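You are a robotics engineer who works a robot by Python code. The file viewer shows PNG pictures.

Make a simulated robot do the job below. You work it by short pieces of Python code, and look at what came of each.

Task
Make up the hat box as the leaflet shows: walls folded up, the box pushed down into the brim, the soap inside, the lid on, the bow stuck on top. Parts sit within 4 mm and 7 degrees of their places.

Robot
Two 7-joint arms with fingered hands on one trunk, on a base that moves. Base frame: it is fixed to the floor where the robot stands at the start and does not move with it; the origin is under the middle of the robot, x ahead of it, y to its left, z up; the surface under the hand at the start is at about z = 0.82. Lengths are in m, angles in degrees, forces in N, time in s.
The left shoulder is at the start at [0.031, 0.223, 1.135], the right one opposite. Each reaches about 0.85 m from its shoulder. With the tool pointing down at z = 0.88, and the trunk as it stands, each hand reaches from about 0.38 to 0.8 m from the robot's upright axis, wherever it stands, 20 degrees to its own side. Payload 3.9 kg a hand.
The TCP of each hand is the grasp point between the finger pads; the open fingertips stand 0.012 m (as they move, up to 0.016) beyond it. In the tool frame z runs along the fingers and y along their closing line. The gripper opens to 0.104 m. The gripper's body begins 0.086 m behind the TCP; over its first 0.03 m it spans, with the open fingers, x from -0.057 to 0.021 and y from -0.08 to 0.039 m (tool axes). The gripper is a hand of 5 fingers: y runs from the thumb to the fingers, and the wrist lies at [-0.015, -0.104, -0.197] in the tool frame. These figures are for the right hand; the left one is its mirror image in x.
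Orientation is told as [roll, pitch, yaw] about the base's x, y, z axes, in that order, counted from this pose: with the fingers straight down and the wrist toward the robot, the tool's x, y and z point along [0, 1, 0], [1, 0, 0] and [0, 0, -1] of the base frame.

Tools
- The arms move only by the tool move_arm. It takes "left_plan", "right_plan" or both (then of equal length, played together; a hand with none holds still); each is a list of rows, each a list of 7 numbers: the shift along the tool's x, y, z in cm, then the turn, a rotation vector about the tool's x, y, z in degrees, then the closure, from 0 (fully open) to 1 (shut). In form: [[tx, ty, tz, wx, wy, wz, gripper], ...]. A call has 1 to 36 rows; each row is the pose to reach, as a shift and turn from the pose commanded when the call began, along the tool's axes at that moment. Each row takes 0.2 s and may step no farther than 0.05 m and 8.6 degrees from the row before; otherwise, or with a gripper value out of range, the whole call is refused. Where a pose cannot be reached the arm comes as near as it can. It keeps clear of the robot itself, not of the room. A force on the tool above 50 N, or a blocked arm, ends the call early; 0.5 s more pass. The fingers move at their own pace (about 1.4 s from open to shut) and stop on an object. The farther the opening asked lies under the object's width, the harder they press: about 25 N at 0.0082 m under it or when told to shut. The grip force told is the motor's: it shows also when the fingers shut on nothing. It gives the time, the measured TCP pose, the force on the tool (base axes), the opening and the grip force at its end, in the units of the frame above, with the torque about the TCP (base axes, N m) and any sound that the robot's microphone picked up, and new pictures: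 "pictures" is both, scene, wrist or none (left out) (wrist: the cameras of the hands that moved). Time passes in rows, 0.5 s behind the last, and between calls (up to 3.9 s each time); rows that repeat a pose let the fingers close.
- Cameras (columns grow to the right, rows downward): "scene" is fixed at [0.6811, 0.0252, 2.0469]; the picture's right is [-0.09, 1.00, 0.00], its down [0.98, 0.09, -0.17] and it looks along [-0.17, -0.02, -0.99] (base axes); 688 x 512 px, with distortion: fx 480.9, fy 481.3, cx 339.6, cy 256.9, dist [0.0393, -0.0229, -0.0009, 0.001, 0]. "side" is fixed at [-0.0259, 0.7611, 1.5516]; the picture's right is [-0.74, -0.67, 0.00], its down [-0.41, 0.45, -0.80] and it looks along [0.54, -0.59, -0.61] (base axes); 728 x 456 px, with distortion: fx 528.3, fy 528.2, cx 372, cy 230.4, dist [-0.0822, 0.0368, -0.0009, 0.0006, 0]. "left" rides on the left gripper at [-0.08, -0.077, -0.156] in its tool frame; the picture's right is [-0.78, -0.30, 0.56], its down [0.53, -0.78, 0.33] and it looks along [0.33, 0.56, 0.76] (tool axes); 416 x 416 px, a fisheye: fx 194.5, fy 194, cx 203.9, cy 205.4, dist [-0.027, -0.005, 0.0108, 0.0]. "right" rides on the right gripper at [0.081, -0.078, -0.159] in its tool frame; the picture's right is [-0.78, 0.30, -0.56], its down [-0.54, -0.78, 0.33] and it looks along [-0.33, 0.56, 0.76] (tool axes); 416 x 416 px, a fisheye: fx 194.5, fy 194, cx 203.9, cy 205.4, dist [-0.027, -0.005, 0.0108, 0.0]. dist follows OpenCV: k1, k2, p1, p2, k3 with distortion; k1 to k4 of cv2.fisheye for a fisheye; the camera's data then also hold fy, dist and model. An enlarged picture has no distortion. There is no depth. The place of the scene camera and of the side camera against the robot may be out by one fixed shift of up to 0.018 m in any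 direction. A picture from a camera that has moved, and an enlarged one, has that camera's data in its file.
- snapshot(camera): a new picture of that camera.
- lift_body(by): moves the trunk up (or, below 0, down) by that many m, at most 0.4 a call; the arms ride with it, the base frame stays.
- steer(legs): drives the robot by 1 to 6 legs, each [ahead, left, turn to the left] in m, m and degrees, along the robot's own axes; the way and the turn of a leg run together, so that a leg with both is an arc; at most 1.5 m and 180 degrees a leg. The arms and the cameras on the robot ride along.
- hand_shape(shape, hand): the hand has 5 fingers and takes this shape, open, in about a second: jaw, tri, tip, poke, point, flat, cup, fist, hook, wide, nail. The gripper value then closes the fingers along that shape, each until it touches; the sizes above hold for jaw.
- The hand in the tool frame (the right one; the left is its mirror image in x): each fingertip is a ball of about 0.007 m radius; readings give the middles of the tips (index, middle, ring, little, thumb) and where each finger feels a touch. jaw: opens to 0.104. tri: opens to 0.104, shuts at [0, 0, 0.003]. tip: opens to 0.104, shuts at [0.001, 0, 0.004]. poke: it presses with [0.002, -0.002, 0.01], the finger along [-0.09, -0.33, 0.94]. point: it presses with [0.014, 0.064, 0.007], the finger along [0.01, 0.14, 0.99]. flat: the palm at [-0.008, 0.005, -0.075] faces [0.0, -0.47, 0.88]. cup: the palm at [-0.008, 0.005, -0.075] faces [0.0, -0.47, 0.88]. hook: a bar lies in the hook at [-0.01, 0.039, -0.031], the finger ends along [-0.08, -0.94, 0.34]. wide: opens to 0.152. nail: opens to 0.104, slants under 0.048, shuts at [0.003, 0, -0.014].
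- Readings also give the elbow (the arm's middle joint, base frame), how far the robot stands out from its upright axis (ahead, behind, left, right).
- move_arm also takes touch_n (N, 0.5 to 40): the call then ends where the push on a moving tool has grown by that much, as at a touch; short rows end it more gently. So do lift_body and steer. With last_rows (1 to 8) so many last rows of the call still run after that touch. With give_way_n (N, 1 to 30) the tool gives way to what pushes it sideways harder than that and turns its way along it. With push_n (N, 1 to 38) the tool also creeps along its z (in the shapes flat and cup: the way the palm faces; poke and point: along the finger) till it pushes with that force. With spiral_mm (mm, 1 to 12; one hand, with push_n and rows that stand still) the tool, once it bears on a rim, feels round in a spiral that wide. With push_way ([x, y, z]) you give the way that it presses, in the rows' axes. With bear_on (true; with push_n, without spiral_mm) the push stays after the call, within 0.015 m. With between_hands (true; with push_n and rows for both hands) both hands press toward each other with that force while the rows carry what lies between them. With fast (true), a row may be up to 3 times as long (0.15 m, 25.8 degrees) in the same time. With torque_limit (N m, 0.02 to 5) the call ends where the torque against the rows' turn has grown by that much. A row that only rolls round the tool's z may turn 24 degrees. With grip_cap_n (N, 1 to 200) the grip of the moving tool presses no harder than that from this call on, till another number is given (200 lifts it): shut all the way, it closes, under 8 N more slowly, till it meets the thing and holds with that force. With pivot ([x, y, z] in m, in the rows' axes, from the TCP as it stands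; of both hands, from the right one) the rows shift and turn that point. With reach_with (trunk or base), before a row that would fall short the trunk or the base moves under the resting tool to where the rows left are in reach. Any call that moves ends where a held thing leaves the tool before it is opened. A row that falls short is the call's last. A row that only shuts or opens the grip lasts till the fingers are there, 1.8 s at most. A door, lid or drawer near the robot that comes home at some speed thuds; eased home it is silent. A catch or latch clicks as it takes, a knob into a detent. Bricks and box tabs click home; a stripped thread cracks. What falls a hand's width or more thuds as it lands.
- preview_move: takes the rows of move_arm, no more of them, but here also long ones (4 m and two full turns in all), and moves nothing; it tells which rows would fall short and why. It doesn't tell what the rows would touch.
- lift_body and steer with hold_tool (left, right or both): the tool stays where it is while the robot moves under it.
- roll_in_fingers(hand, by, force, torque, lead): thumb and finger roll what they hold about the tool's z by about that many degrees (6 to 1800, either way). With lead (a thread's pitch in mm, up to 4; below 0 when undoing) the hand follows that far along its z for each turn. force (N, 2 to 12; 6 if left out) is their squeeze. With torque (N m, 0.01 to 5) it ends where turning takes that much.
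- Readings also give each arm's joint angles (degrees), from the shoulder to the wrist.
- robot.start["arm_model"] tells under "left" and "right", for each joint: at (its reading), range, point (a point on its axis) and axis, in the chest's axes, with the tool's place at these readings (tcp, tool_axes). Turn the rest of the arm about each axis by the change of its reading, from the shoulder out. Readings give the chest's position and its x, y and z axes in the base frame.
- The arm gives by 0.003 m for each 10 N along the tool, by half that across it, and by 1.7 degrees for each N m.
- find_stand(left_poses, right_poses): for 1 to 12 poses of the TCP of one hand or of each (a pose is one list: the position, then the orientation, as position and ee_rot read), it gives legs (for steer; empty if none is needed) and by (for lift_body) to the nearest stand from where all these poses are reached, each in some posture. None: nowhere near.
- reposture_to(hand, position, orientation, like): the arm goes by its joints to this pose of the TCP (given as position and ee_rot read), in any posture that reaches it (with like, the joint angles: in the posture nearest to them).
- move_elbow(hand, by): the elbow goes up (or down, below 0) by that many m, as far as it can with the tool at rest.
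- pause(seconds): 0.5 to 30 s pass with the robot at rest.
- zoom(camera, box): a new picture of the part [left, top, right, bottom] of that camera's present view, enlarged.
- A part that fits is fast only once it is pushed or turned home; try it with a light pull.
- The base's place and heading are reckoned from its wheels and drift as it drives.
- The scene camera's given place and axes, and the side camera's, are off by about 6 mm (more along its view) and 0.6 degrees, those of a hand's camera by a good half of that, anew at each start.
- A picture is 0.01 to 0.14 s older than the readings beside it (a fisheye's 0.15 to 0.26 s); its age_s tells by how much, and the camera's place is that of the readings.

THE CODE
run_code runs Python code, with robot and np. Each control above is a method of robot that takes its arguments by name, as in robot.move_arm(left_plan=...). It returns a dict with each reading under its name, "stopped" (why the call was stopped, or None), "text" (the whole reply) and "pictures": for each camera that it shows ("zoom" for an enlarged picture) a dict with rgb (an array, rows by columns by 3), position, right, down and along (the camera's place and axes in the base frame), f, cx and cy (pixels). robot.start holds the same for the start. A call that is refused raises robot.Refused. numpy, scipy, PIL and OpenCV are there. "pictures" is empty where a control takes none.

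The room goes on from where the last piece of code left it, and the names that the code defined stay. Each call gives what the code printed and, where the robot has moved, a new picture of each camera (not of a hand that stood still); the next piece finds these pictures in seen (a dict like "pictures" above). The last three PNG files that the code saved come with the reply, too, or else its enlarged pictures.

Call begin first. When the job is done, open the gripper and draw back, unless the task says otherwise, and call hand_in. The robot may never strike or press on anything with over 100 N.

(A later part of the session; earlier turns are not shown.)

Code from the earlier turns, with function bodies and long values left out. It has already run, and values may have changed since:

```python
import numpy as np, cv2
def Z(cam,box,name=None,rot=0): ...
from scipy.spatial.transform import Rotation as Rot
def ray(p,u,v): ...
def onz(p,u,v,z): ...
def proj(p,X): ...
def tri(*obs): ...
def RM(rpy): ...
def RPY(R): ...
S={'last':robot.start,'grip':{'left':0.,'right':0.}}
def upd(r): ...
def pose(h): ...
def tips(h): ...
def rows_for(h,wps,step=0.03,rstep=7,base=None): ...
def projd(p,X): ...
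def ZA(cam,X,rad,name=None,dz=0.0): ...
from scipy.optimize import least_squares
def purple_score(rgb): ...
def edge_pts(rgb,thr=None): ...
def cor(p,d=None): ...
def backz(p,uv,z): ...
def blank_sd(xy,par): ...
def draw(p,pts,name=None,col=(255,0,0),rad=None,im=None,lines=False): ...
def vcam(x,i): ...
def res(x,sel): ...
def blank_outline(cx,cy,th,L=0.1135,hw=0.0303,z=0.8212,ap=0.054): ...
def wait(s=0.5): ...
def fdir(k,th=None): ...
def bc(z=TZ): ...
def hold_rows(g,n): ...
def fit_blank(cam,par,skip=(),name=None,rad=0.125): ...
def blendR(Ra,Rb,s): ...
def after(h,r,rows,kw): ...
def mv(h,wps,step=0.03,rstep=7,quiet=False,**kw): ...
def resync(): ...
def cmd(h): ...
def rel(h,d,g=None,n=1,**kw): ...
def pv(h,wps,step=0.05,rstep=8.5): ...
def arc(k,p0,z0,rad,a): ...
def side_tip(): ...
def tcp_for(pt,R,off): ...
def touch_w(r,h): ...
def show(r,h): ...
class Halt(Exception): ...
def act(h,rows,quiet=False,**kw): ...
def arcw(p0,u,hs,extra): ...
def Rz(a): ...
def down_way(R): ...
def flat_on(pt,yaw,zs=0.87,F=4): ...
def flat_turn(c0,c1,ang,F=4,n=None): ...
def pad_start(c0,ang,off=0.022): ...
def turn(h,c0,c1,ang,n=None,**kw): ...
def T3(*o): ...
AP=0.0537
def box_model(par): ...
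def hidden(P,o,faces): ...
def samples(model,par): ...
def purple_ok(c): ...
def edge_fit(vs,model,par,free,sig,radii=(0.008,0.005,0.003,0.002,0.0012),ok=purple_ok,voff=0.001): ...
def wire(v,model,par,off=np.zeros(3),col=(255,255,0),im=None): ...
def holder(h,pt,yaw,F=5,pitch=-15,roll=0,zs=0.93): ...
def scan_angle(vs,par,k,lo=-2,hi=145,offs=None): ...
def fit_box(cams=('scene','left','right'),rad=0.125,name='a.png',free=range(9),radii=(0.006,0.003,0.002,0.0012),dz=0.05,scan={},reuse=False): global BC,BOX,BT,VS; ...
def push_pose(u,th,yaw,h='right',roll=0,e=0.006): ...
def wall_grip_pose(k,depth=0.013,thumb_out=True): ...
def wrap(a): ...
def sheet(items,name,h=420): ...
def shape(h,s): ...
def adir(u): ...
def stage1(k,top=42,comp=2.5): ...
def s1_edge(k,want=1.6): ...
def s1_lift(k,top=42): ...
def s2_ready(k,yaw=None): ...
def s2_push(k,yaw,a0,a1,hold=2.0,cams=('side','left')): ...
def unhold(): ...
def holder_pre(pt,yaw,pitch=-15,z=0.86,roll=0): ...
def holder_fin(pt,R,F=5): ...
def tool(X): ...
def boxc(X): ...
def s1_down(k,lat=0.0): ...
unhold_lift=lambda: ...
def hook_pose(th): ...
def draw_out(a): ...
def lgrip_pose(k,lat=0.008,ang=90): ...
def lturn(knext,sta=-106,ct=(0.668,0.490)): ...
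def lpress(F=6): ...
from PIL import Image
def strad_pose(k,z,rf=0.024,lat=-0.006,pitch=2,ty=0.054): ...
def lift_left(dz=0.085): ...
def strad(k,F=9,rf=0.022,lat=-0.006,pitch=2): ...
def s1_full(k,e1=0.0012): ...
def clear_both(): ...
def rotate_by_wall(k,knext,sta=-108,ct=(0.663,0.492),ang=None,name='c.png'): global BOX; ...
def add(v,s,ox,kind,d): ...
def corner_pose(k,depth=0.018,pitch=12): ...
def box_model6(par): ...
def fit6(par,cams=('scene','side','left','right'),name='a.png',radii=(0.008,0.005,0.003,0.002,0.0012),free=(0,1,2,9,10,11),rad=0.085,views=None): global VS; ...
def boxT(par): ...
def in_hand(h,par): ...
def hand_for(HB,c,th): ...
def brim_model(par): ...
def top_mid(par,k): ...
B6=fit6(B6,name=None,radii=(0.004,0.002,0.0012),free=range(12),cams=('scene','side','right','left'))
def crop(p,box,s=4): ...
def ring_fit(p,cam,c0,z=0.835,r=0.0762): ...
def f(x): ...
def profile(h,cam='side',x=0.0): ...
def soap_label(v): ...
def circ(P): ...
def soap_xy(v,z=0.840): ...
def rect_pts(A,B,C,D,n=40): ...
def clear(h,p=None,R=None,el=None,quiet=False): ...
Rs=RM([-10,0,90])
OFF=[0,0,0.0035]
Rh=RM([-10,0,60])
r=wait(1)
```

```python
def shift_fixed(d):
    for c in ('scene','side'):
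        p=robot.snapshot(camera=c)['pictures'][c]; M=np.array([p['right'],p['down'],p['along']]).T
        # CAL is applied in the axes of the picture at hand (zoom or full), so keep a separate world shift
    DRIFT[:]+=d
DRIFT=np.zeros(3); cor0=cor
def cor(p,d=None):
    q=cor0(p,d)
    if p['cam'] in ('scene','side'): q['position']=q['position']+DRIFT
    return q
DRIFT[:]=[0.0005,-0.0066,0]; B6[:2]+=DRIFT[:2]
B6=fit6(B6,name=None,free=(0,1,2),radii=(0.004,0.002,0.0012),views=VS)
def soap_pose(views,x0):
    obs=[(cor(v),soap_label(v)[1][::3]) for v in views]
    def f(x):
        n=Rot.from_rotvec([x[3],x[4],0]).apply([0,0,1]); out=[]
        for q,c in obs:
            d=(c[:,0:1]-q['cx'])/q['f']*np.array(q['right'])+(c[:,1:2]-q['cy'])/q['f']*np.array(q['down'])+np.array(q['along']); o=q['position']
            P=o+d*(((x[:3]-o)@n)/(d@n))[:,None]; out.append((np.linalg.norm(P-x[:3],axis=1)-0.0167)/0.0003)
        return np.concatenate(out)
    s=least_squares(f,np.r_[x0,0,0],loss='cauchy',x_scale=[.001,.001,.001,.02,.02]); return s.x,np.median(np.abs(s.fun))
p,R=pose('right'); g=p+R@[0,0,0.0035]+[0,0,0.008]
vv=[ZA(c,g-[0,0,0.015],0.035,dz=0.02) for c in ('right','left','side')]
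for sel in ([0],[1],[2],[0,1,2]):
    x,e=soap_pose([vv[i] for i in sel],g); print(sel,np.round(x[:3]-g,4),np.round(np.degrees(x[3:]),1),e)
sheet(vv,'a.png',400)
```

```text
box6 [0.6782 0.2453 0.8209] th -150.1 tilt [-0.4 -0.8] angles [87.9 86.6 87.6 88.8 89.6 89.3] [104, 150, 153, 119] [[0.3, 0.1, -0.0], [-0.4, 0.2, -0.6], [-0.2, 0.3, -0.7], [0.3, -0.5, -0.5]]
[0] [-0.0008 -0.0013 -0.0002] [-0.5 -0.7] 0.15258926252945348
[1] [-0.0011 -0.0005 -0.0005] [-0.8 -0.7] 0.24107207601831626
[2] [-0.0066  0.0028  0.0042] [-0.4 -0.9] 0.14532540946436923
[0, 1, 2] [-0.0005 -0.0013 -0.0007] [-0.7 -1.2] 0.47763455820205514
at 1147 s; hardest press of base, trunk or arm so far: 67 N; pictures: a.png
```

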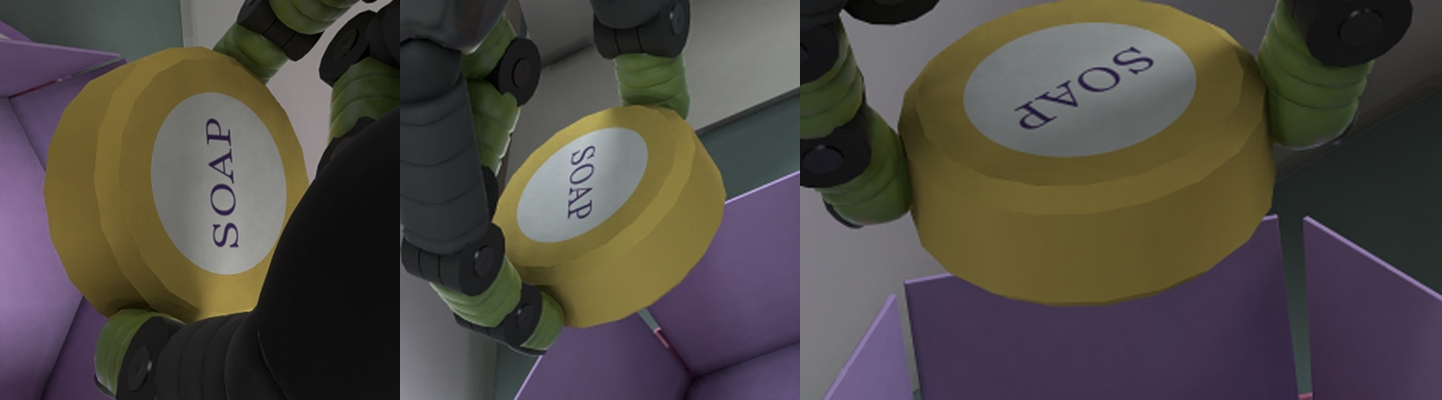

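```python
SO=np.array([-0.0007,-0.0012]); tgt=B6[:2]-SO
r=upd(robot.move_elbow(hand='right',by=0.06)); print(r['right_elbow'],r['stopped'])
mv('right',[(tcp_for(np.r_[tgt,0.905],Rh,OFF),Rh,None,6)],quiet=True); wait()
r=mv('right',[(tcp_for(np.r_[tgt,0.862],Rh,OFF),Rh,None,10)],touch_n=3); r=wait(1); show(r,'right')
def rel_check(zg=0.008):
    global B6
    p,R=pose('right'); g=p+R@[0,0,0.0035]+[0,0,zg]
    vv=[ZA(c,[B6[0],B6[1],0.821],0.075,dz=0.06) for c in ('right','left','side','scene')]
    B6=fit6(B6,name=None,free=(0,1,2),radii=(0.003,0.002,0.0012),views=vv)
    for v in vv[:2]:
        b=fit6(B6.copy(),name=None,free=(0,1,2,9),radii=(0.002,0.0012),views=[v])
        try:
            z=ZA(v['cam'],g-[0,0,0.015],0.035,dz=0.02); x,e=soap_pose([z],g); print('   ',v['cam'],'soap-box',np.round(x[:3]-b[[0,1,9]],4),'tilt',np.round(np.degrees(x[3:]),1),round(e,2))
        except Exception as e: print(e)
    print('pinch-box',np.round(g[:2]+SO-B6[:2],4)); sheet(vv,'a.png',520)
rel_check()
```

```text
[0.3695, -0.0093, 1.0786] None
right t 1153.2 p [0.6785, 0.2454, 0.865] rot [-9.9, 0.1, 59.9] F [0.5, 0.1, 0.5] w 0.0478 gf 7.2 el [ 0.36 -0.01  1.04] 
    touch [[0.0, 0.0263, 0.0037], None, None, None, [-0.0002, -0.0274, 0.0026]]
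right t 1154.2 p [0.6784, 0.2456, 0.865] rot [-9.9, 0.1, 59.9] F [-0.06, 0.07, -0.69] w 0.0478 gf 6.5 el [ 0.36 -0.01  1.04] 
    touch [[0.0001, 0.0262, 0.0038], None, None, None, [0.0, -0.0276, 0.0034]]
box6 [0.6782 0.245  0.8209] th -150.2 tilt [-0.4 -0.8] angles [87.9 86.6 87.6 88.8 89.6 89.3] [96, 127, 108, 111] [[-0.2, -0.7, -0.5], [-0.0, 0.2, -0.7], [-0.2, 0.3, -0.3], [0.3, 0.2, -0.1]]
box6 [0.6788 0.2445 0.8187] th -150.4 tilt [-0.4 -0.8] angles [87.9 86.6 87.6 88.8 89.6 89.3] [92] [[0.0, -0.0, -0.0]]
    right soap-box [-0.0017  0.0019  0.0516] tilt [-0.7 -0.8] 0.13
box6 [0.6791 0.2431 0.8185] th -150.2 tilt [-0.4 -0.8] angles [87.9 86.6 87.6 88.8 89.6 89.3] [120] [[0.0, -0.0, -0.0]]
    left soap-box [-0.0021  0.0041  0.0521] tilt [-0.8 -0.8] 0.24
pinch-box [-0.     -0.0009]
at 1154 s; hardest press of base, trunk or arm so far: 67 N; pictures: scene, right, side, a.png
```

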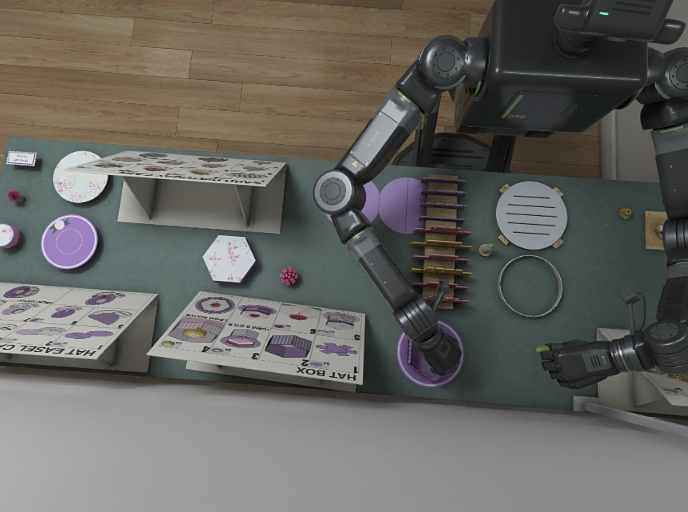

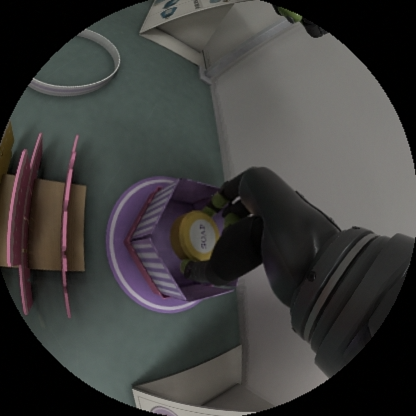

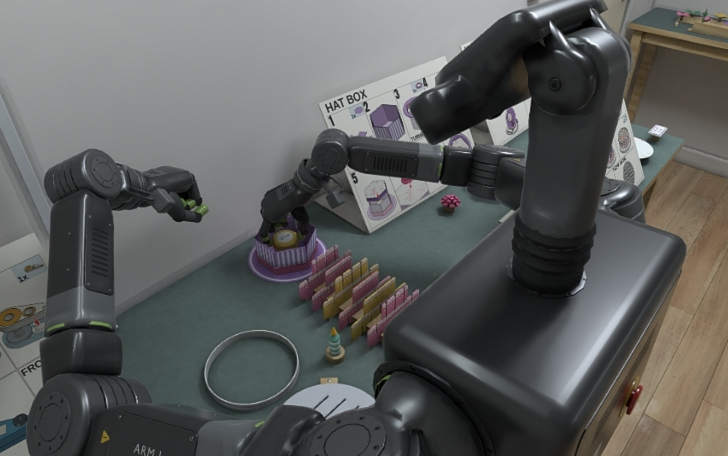

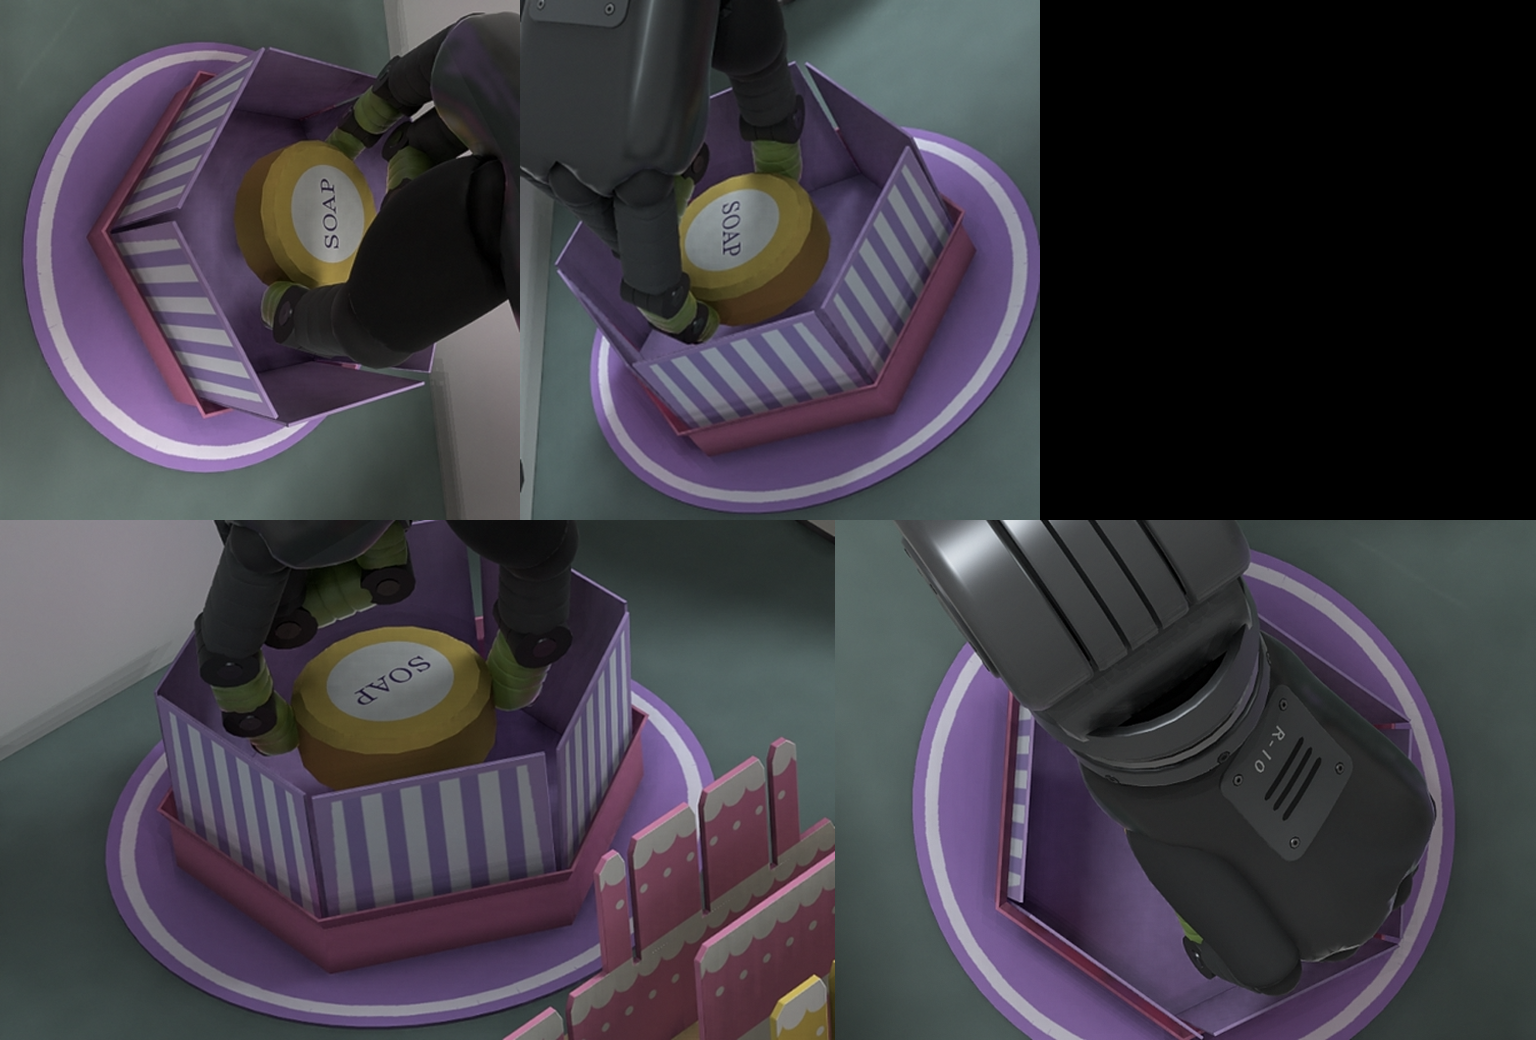

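```python
tg2=tgt+[0.0008,-0.0003]
r=mv('right',[(tcp_for(np.r_[tg2,0.842],Rh,OFF),Rh,None,8)],touch_n=2.5); r=wait(); show(r,'right')
if abs(r['right_mean force'][2])<1.2:
    r=mv('right',[(tcp_for(np.r_[tg2,0.828],Rh,OFF),Rh,None,14)],touch_n=1.8); r=wait(1); show(r,'right')
rel_check()
```

```text
right t 1156.3 p [0.6792, 0.2474, 0.8455] rot [-9.9, 0.1, 59.9] F [0.5, -0.5, -0.6] w 0.0478 gf 7.3 el [ 0.36 -0.    1.04] 
    touch [[-0.0003, 0.0255, 0.0041], None, None, None, [-0.0003, -0.0271, 0.0024]]
right t 1156.8 p [0.6792, 0.2474, 0.8455] rot [-9.9, 0.1, 59.9] F [-0.21, -0.37, -0.36] w 0.0478 gf 7.2 el [ 0.36 -0.    1.04] 
    touch [[0.0, 0.0258, 0.0038], None, None, None, [-0.0001, -0.027, 0.0034]]
right t 1160.0 p [0.6804, 0.2451, 0.8356] rot [-10.3, -0.2, 59.8] F [-0.1, 0.4, 1.4] w 0.048 gf 7.2 el [ 0.35 -0.    1.03] | STOP: stopped in row 13 (right hand): the force on the tool changed by as much as was asked; the commanded pose now 
    touch [[-0.0003, 0.0258, 0.0039], None, None, None, [-0.0006, -0.0277, 0.0033]]
right t 1161.0 p [0.6804, 0.245, 0.8356] rot [-10.3, -0.2, 59.8] F [-0.06, 0.3, 1.24] w 0.048 gf 7.2 el [ 0.35 -0.    1.03] 
    touch [[0.0004, 0.0255, 0.0044], None, None, None, [-0.0001, -0.027, 0.0028]]
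box6 [0.6781 0.2445 0.8209] th -150.2 tilt [-0.4 -0.8] angles [87.9 86.6 87.6 88.8 89.6 89.3] [88, 111, 105, 109] [[-0.3, -0.9, -0.8], [-0.0, 0.8, -1.0], [-0.2, 0.2, -0.3], [0.6, -0.1, -0.2]]
box6 [0.6787 0.2438 0.8182] th -150.4 tilt [-0.4 -0.8] angles [87.9 86.6 87.6 88.8 89.6 89.3] [83] [[0.0, -0.0, -0.0]]
    right soap-box [-0.0002  0.002   0.023 ] tilt [0.1 0.1] 0.16
box6 [0.6783 0.2442 0.8182] th -150.5 tilt [-0.4 -0.8] angles [87.9 86.6 87.6 88.8 89.6 89.3] [112] [[0.0, -0.0, -0.0]]
    left soap-box [ 0.0017 -0.0012  0.02  ] tilt [-0.4 -0.3] 0.25
pinch-box [ 0.0021 -0.001 ]
at 1161 s; hardest press of base, trunk or arm so far: 67 N; pictures: scene, right, side, a.png
```

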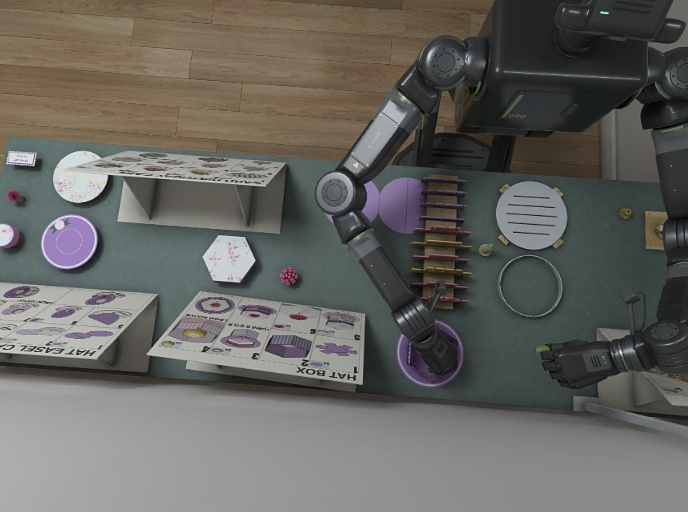

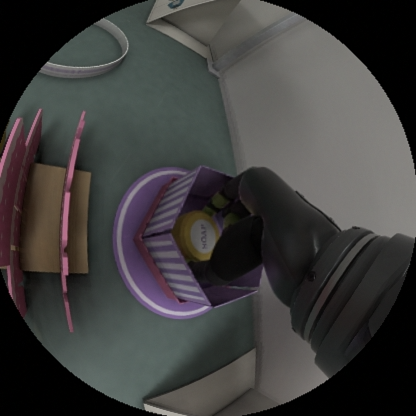

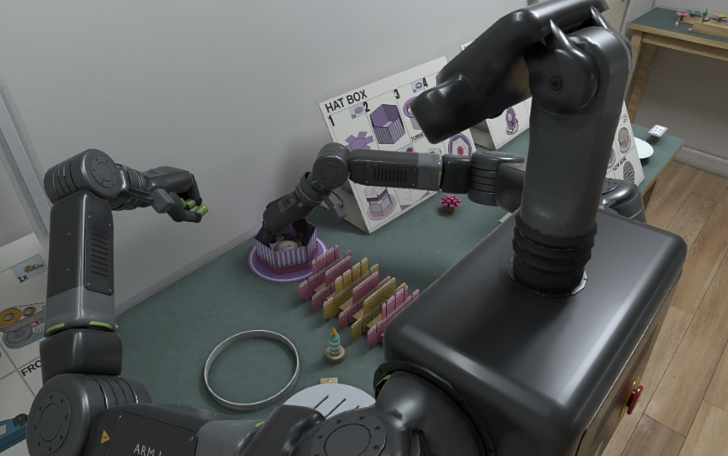

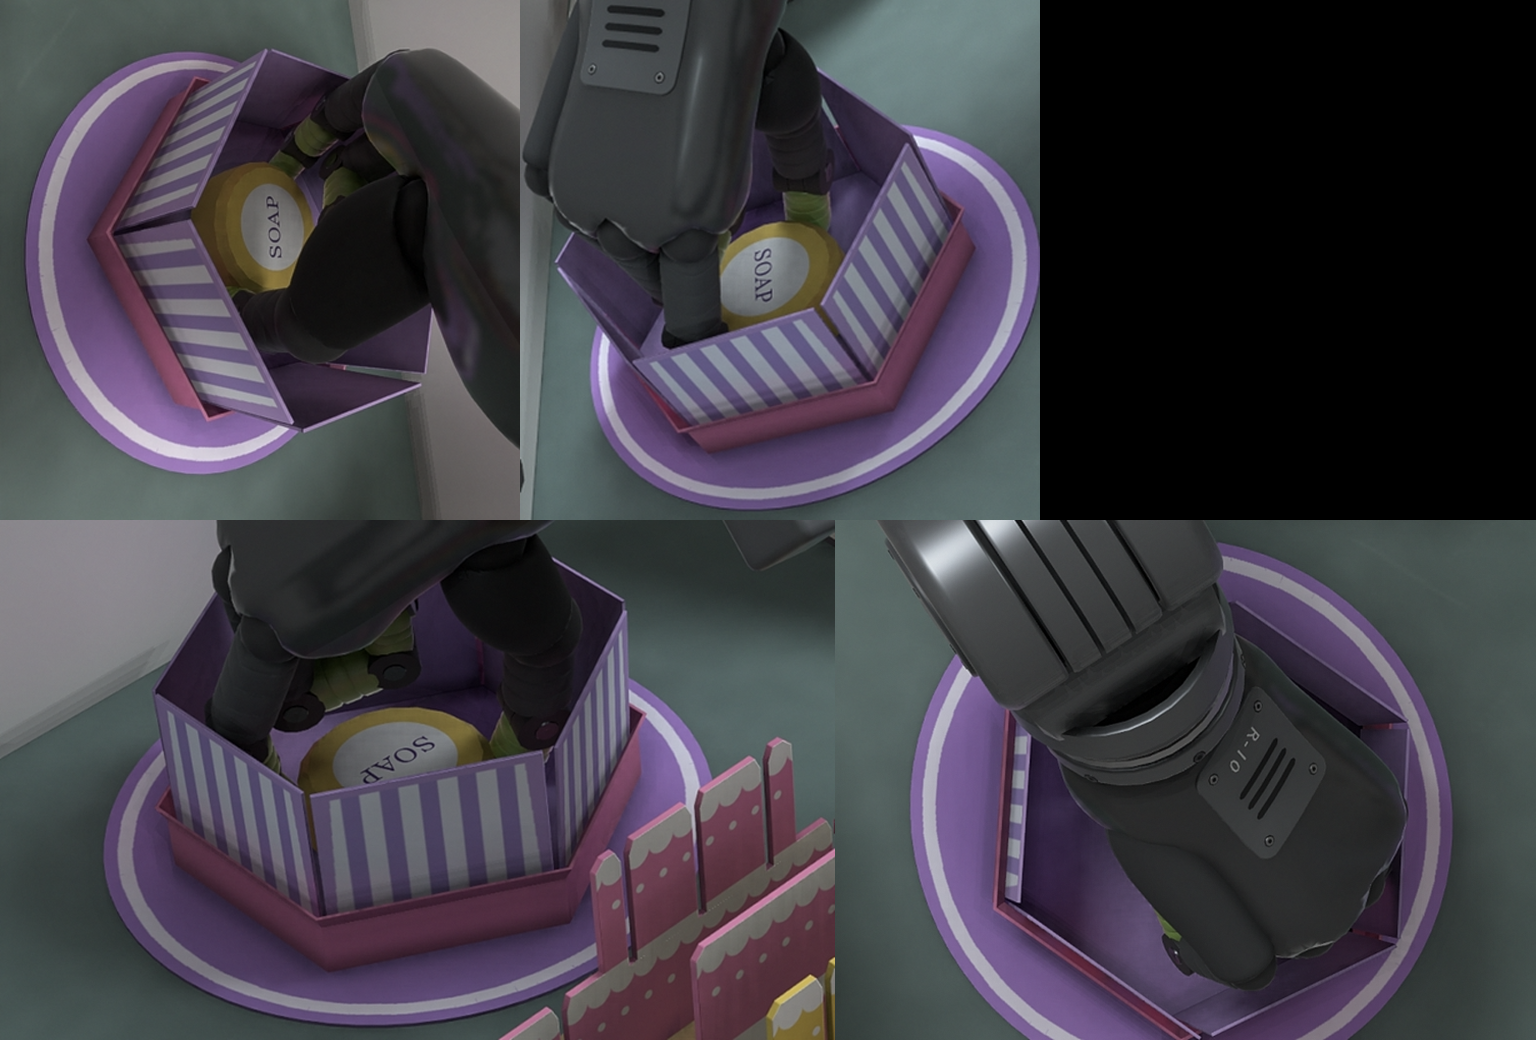

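```python
mv('right',[(None,None,0.5,1)],quiet=True); r=mv('right',[(None,None,0.425,1)]); r=wait(); show(r,'right')
r=rel('right',[0,0,0.022],n=8); r=rel('right',[0,0,0.07],n=7)
mv('right',[([0.58,0.20,1.05],[0,-5,45],None)],quiet=True); r=wait(1)
vv=[ZA(c,[B6[0],B6[1],0.821],0.08,dz=0.06) for c in ('scene','right','left','side')]
B6=fit6(B6,name=None,free=range(12),radii=(0.003,0.002,0.0012),views=vv)
for v in vv[:3]:
    b=fit6(B6.copy(),name=None,free=(0,1,2),radii=(0.002,0.0012),views=[v])
    try: print('   ',v['cam'],'soap-box',np.round(soap_xy(v,b[9]+0.0205)[:2]-b[:2],4))
    except Exception as e: print(e)
sheet(vv,'a.png',520)
```

```text
right t 1162.5 p [0.6804, 0.245, 0.8352] rot [-10.3, -0.2, 59.8] F [-0.13, 0.26, -0.06] w 0.0613 gf 0.0 el [ 0.35 -0.    1.03] 
right t 1163.1 p [0.6804, 0.245, 0.8353] rot [-10.3, -0.2, 59.8] F [-0.65, -0.05, -0.1] w 0.0609 gf 0.1 el [ 0.35 -0.    1.03] 
right t 1165.9 p [0.6794, 0.2469, 0.8554] rot [-10.2, -0.2, 59.7] F [0.2, 0.1, -0.4] w 0.0609 gf 0.1 el [ 0.35 -0.    1.04] 
right t 1167.7 p [0.6811, 0.2442, 0.927] rot [-10.4, -0.2, 59.8] F [0.1, -0.3, -0.1] w 0.0609 gf 0.0 el [ 0.37 -0.01  1.07] 
box6 [0.6778 0.2451 0.8211] th -150.2 tilt [-0.3 -0.2] angles [87.9 87.3 88.2 89.  88.9 88.8] [200, 164, 177, 158] [[0.6, -0.3, -0.2], [0.4, -0.2, 0.9], [-0.4, 0.5, -0.3], [-0.6, 0.1, -0.4]]
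box6 [0.6784 0.2448 0.8211] th -150.2 tilt [-0.3 -0.2] angles [87.9 87.3 88.2 89.  88.9 88.8] [201] [[0.0, -0.0, -0.1]]
    scene soap-box [0.0005 0.0024]
box6 [0.6784 0.2449 0.8211] th -150.3 tilt [-0.3 -0.2] angles [87.9 87.3 88.2 89.  88.9 88.8] [165] [[0.0, -0.0, 0.7]]
    right soap-box [0.0021 0.003 ]
box6 [0.6774 0.2459 0.8211] th -150.4 tilt [-0.3 -0.2] angles [87.9 87.3 88.2 89.  88.9 88.8] [175] [[-0.0, 0.0, -0.1]]
    left soap-box [0.0013 0.0004]
at 1170 s; hardest press of base, trunk or arm so far: 67 N; pictures: scene, right, side, a.png
```

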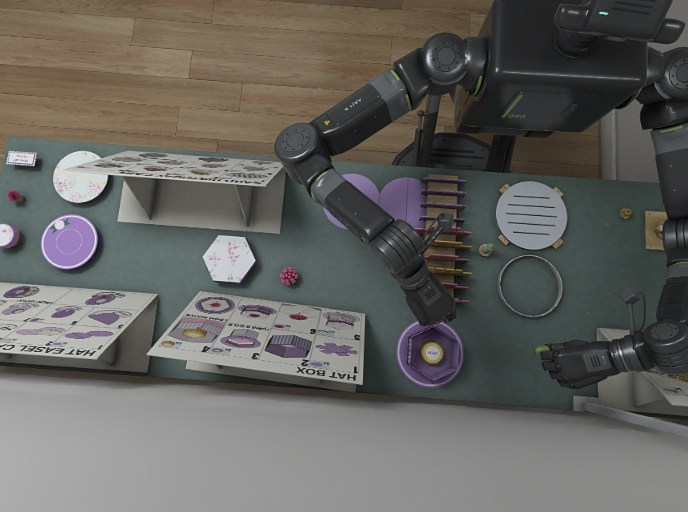

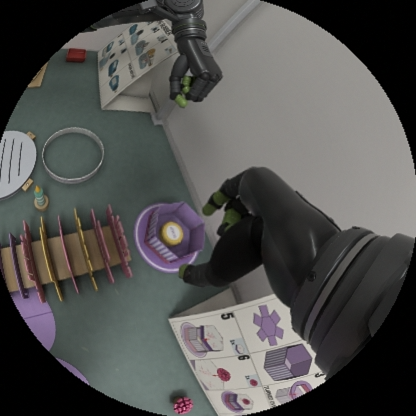

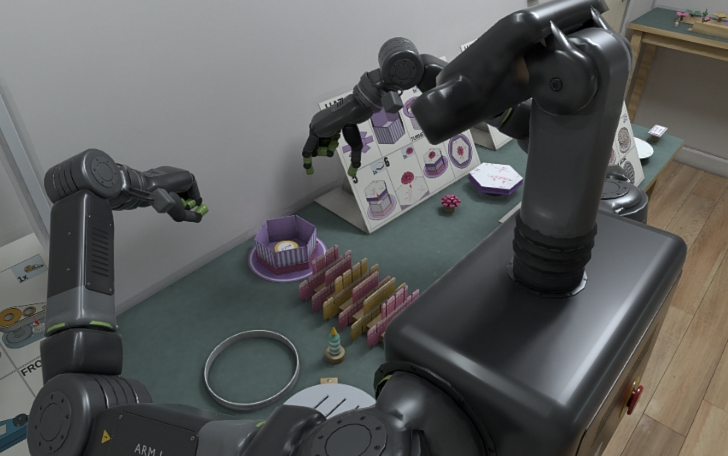

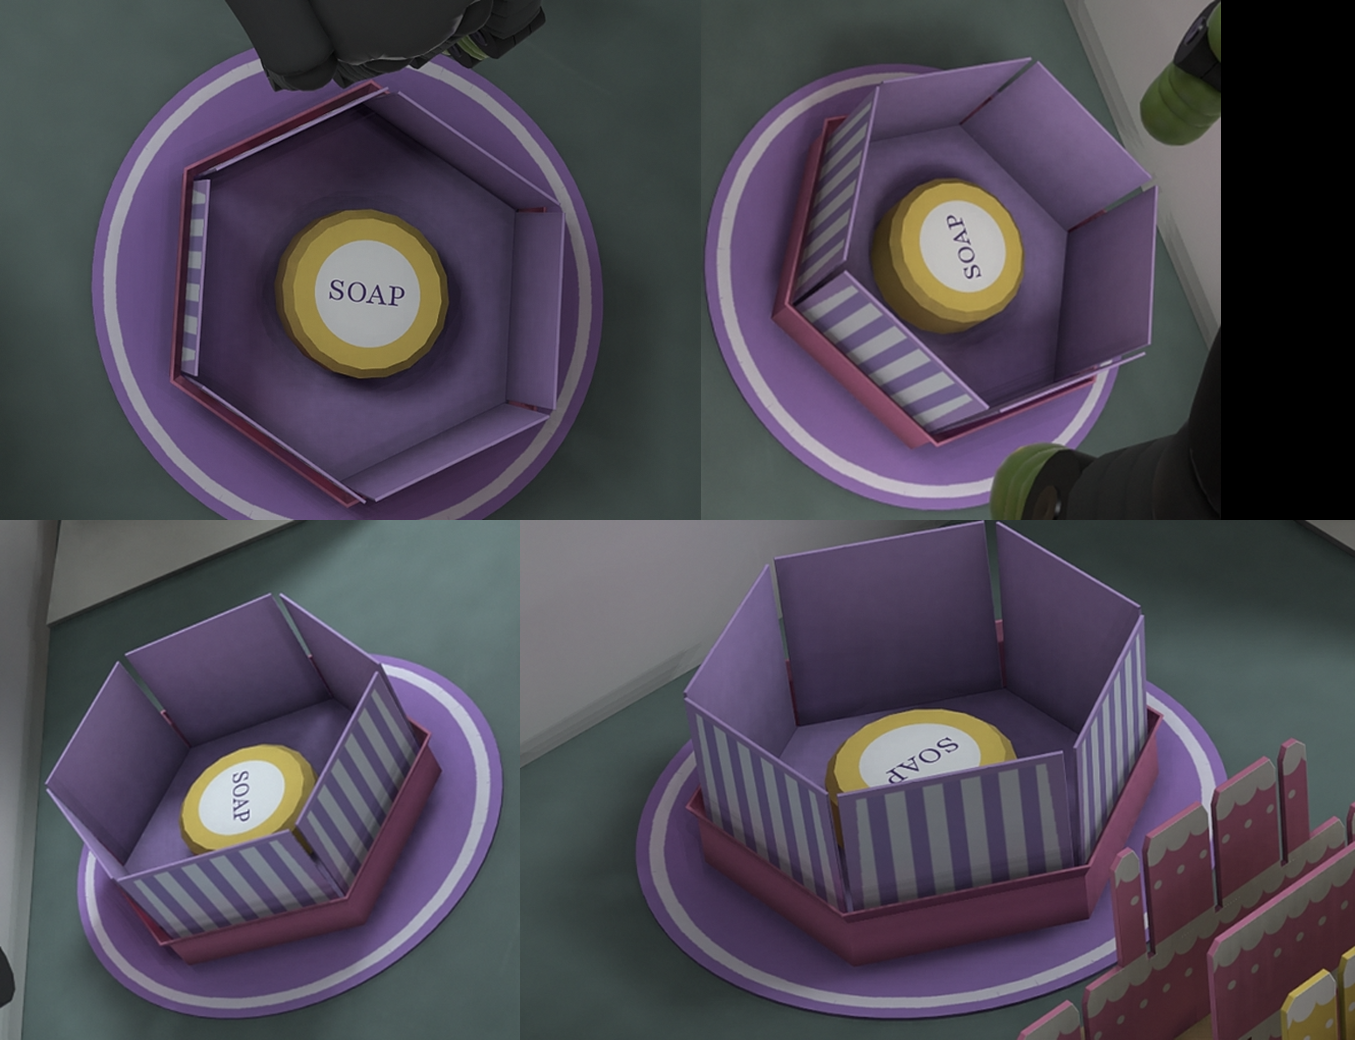

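```python
def rectify(v,c,z,half=0.07,res=0.00016):
    q=cor(v); xs=np.arange(-half,half,res); Xg,Yg=np.meshgrid(xs,xs,indexing='ij')
    uv=proj(q,np.stack([c[0]+Xg.ravel(),c[1]+Yg.ravel(),np.full(Xg.size,z)],1)).astype(np.float32)
    im=cv2.remap(v['rgb'],uv[:,0].reshape(Xg.shape),uv[:,1].reshape(Xg.shape),cv2.INTER_CUBIC)
    to=lambda P:tuple(int(round(t*16)) for t in ((P[1]-c[1]+half)/res,(P[0]-c[0]+half)/res))
    return np.clip(im*1.6,0,255).astype(np.uint8),to
v=ZA('scene',[B6[0],B6[1],0.821],0.055,dz=0.02); b=fit6(B6.copy(),name=None,free=(0,1,2),radii=(0.002,0.0012),views=[v])
im,to=rectify(v,b[:2],0.8215)
for k in range(6):
    a=b[2]+np.pi/6+k*np.pi/3; P=b[:2]+AP/np.cos(np.pi/6)*np.array([np.cos(a),np.sin(a)]); cv2.circle(im,to(P),40,(255,255,0),1,cv2.LINE_AA,4)
for a in np.linspace(0,2*np.pi,48): cv2.circle(im,to(b[:2]+0.0267*np.array([np.cos(a),np.sin(a)])),16,(255,0,0),-1,cv2.LINE_AA,4)
im2,to=rectify(v,b[:2],0.8415)
for a in np.linspace(0,2*np.pi,48): cv2.circle(im2,to(b[:2]+0.0167*np.array([np.cos(a),np.sin(a)])),16,(255,0,0),-1,cv2.LINE_AA,4)
Image.fromarray(np.hstack([im,im2])).save('a.png'); print(soap_xy(v,0.8415)[:2]-b[:2])
```

```text
box6 [0.6784 0.2448 0.8211] th -150.2 tilt [-0.3 -0.2] angles [87.9 87.3 88.2 89.  88.9 88.8] [156] [[0.0, -0.0, -0.1]]
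[0.0005 0.0025]
at 1170 s; hardest press of base, trunk or arm so far: 67 N; pictures: a.png
```

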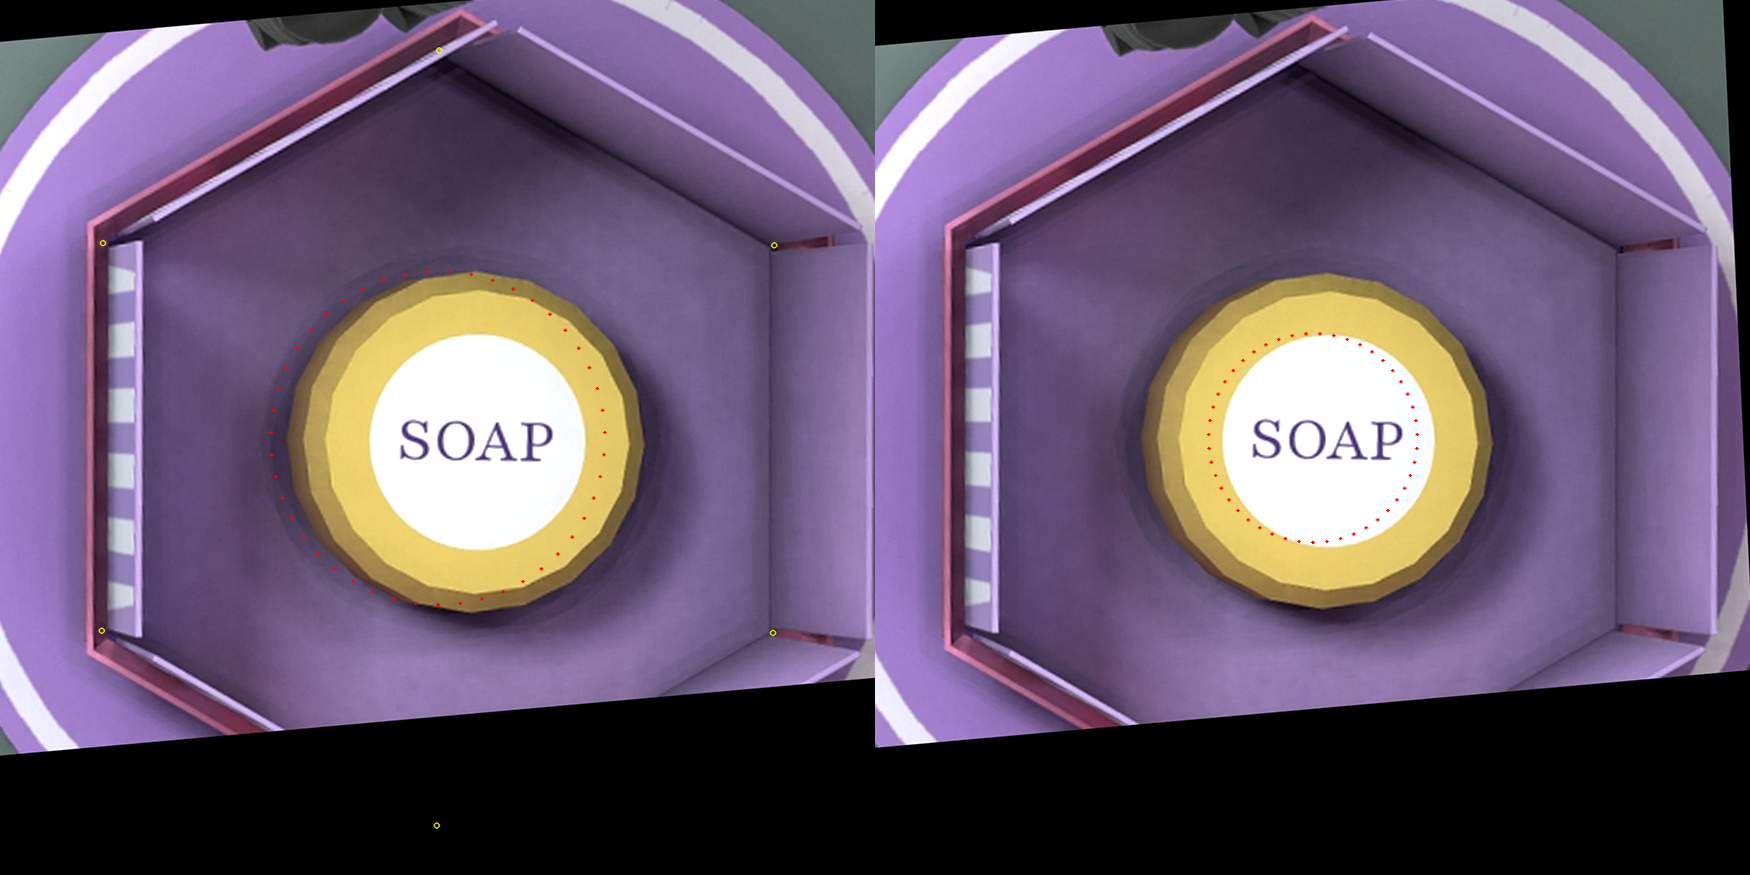

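```python
pg=np.array([0.6804,0.2455,0.8365])
mv('right',[(pg+[0,0,0.09],Rh,0.425)],quiet=True); wait()
mv('right',[(pg+[0,0,0.03],Rh,None,8)],quiet=True); r=wait(); show(r,'right')
r=mv('right',[(pg,Rh,None,10)],touch_n=2.5); r=wait(); show(r,'right')
if r['right_position'][2]<0.8385 and np.linalg.norm(r['right_mean force'])<1:
    mv('right',[(None,None,0.62,1)],grip_cap_n=6,quiet=True); r=wait(1); show(r,'right'); pA=pose('right')[0]
    rel('right',[0,0,0.003],n=3,quiet=True); r=wait(); show(r,'right')
    rel_check()
```

```text
right t 1175.2 p [0.6788, 0.2462, 0.8653] rot [-9.6, -0.1, 60.0] F [0.25, 0.11, -0.56] w 0.0609 gf 0.1 el [ 0.36 -0.    1.04] 
right t 1177.5 p [0.6805, 0.2457, 0.8362] rot [-10.1, 0.1, 59.9] F [0.2, 0.5, -0.8] w 0.0609 gf 0.0 el [ 0.36 -0.    1.03] 
right t 1178.0 p [0.6804, 0.2456, 0.8363] rot [-10.2, 0.1, 59.9] F [0.07, -0.02, -0.19] w 0.0609 gf 0.0 el [ 0.36 -0.    1.03] 
right t 1179.9 p [0.6804, 0.2456, 0.8362] rot [-10.1, 0.1, 59.9] F [0.05, 0.12, 0.09] w 0.049 gf 5.9 el [ 0.36 -0.    1.03] 
    touch [[-0.0006, 0.0281, 0.0035], None, None, None, [-0.0003, -0.0272, 0.0026]]
right t 1181.2 p [0.6808, 0.2455, 0.8392] rot [-10.2, 0.1, 59.9] F [-0.28, 0.26, -0.73] w 0.049 gf 6.2 el [ 0.35 -0.    1.03] 
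    touch [[0.0003, 0.0266, 0.0042], None, None, None, [0.0002, -0.0274, 0.0027]]
box6 [0.678  0.2451 0.8211] th -150.2 tilt [-0.3 -0.2] angles [87.9 87.3 88.2 89.  88.9 88.8] [88, 118, 94, 108] [[-0.2, 0.3, -1.1], [0.3, -0.3, -0.3], [-0.5, 0.2, -0.4], [0.5, -0.2, -0.2]]
box6 [0.6775 0.2455 0.8194] th -150.0 tilt [-0.3 -0.2] angles [87.9 87.3 88.2 89.  88.9 88.8] [88] [[-0.0, 0.0, -0.0]]
    right soap-box [0.0002 0.0025 0.0244] tilt [-0.2 -0.5] 0.14
box6 [0.6792 0.2426 0.8181] th -150.3 tilt [-0.3 -0.2] angles [87.9 87.3 88.2 89.  88.9 88.8] [115] [[0.0, -0.0, -0.0]]
    left soap-box [-0.0004  0.0032  0.0249] tilt [-0.4 -0.9] 0.21
pinch-box [ 0.0026 -0.0012]
at 1181 s; hardest press of base, trunk or arm so far: 67 N; pictures: scene, right, side, a.png
```

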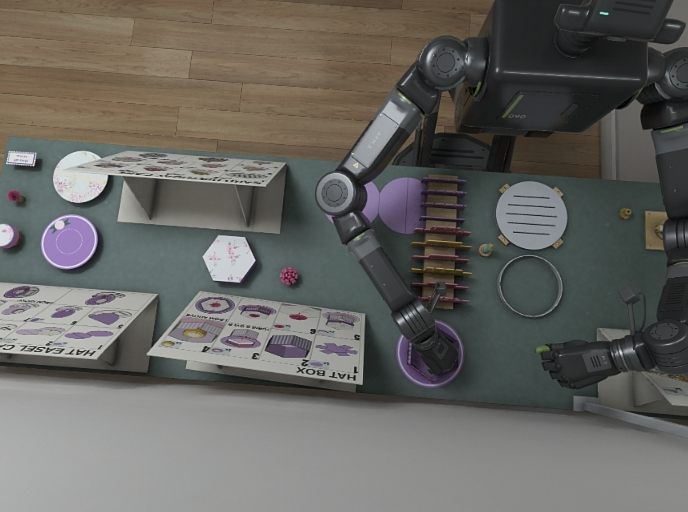

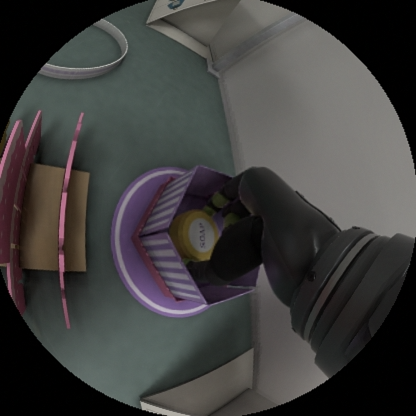

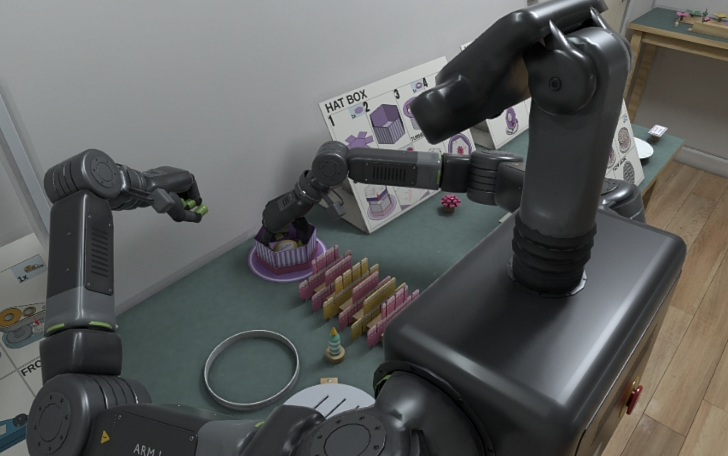

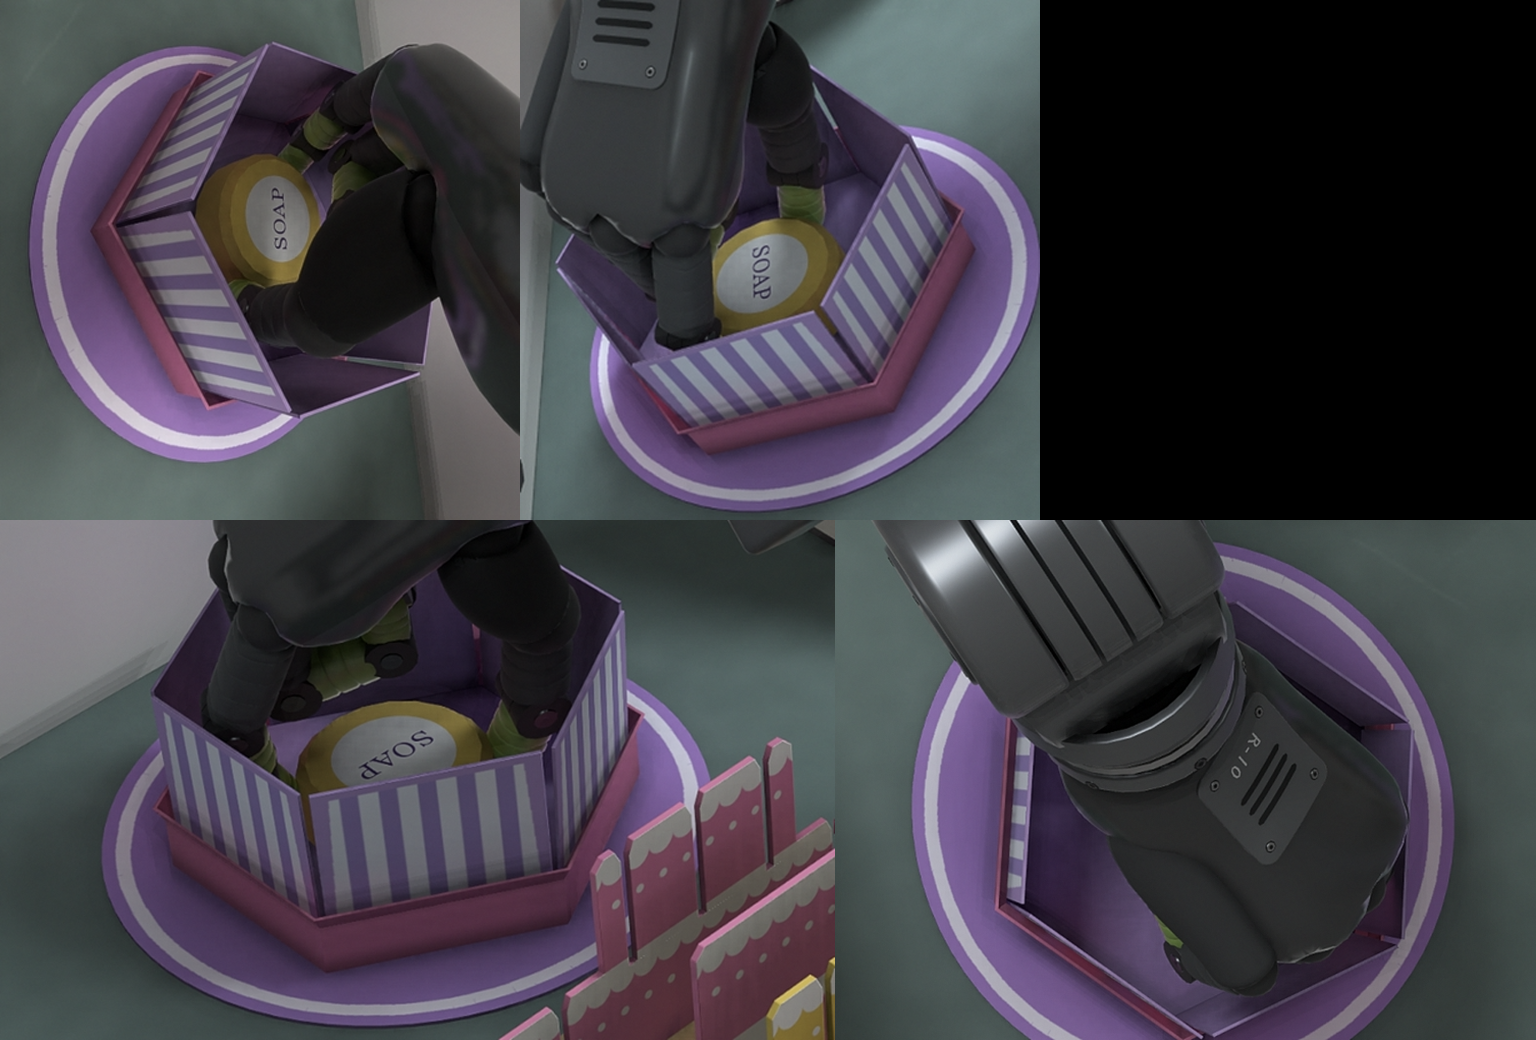

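```python
S['cmd']['right']=pose('right'); p0=pose('right')[0]
rel('right',[-0.0007,-0.0024,0],n=4,quiet=True); r=wait(); print(r['right_position']-p0)
e=p0[:2]+[-0.0007,-0.0024]-np.array(r['right_position'][:2])
r=rel('right',[e[0]*0.7,e[1]*0.7,-0.006],n=8,touch_n=1.6); r=wait(); show(r,'right'); print(r['right_position']-p0)
mv('right',[(None,None,0.5,1)],quiet=True); r=mv('right',[(None,None,0.425,1)],quiet=True); r=wait()
r=rel('right',[0,0,0.022],n=8); r=rel('right',[0,0,0.07],n=7,quiet=True)
mv('right',[([0.56,0.20,1.06],[0,-5,45],None)],quiet=True); r=wait(1)
vv=[ZA(c,[B6[0],B6[1],0.821],0.08,dz=0.06) for c in ('scene','right','left','side')]
B6=fit6(B6,name=None,free=range(12),radii=(0.003,0.002,0.0012),views=vv)
for v in vv[:3]:
    b=fit6(B6.copy(),name=None,free=(0,1,2),radii=(0.002,0.0012),views=[v]); print('   ',v['cam'],'soap-box',np.round(soap_xy(v,b[9]+0.0215)[:2]-b[:2],4))
sheet(vv,'a.png',520)
```

```text
[-0.0016 -0.0034 -0.0005]
right t 1184.9 p [0.6804, 0.2433, 0.836] rot [-10.1, 0.1, 59.9] F [-0.2, -0.1, 0.7] w 0.0487 gf 5.5 el [ 0.36 -0.    1.03] | STOP: stopped in row 7 (right hand): the force on the tool changed by as much as was asked; the commanded pose now l
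    touch [[-0.0002, 0.0277, 0.0046], None, None, None, [0.0007, -0.0272, 0.003]]
right t 1185.4 p [0.6804, 0.2432, 0.836] rot [-10.2, 0.1, 59.9] F [0.14, 0.03, 1.15] w 0.0487 gf 6.9 el [ 0.36 -0.    1.03] 
    touch [[-0.0002, 0.0269, 0.0039], None, None, None, [-0.0007, -0.0273, 0.0023]]
[-0.0004 -0.0023 -0.0032]
right t 1189.4 p [0.6806, 0.2436, 0.8584] rot [-10.2, 0.1, 59.9] F [-0.7, -0.4, 0.3] w 0.0602 gf 0.1 el [ 0.36 -0.01  1.04] 
box6 [0.6786 0.2448 0.821 ] th -150.1 tilt [-0.2 -0.3] angles [88.  87.4 88.4 88.9 88.9 88.8] [197, 168, 170, 156] [[0.2, -0.1, -0.1], [1.1, -0.2, 1.0], [-0.5, 0.3, -0.3], [-0.7, 0.0, -0.6]]
box6 [0.6788 0.2446 0.821 ] th -150.1 tilt [-0.2 -0.3] angles [88.  87.4 88.4 88.9 88.9 88.8] [197] [[0.0, -0.0, -0.1]]
    scene soap-box [-0.      0.0008]
box6 [0.6801 0.2446 0.821 ] th -150.2 tilt [-0.2 -0.3] angles [88.  87.4 88.4 88.9 88.9 88.8] [163] [[0.0, -0.0, 0.6]]
    right soap-box [0.0012 0.0012]
box6 [0.6787 0.2442 0.821 ] th -150.4 tilt [-0.2 -0.3] angles [88.  87.4 88.4 88.9 88.9 88.8] [166] [[-0.0, -0.0, -0.5]]
    left soap-box [-0.0003  0.0013]
at 1194 s; hardest press of base, trunk or arm so far: 67 N; pictures: scene, right, side, a.png
```

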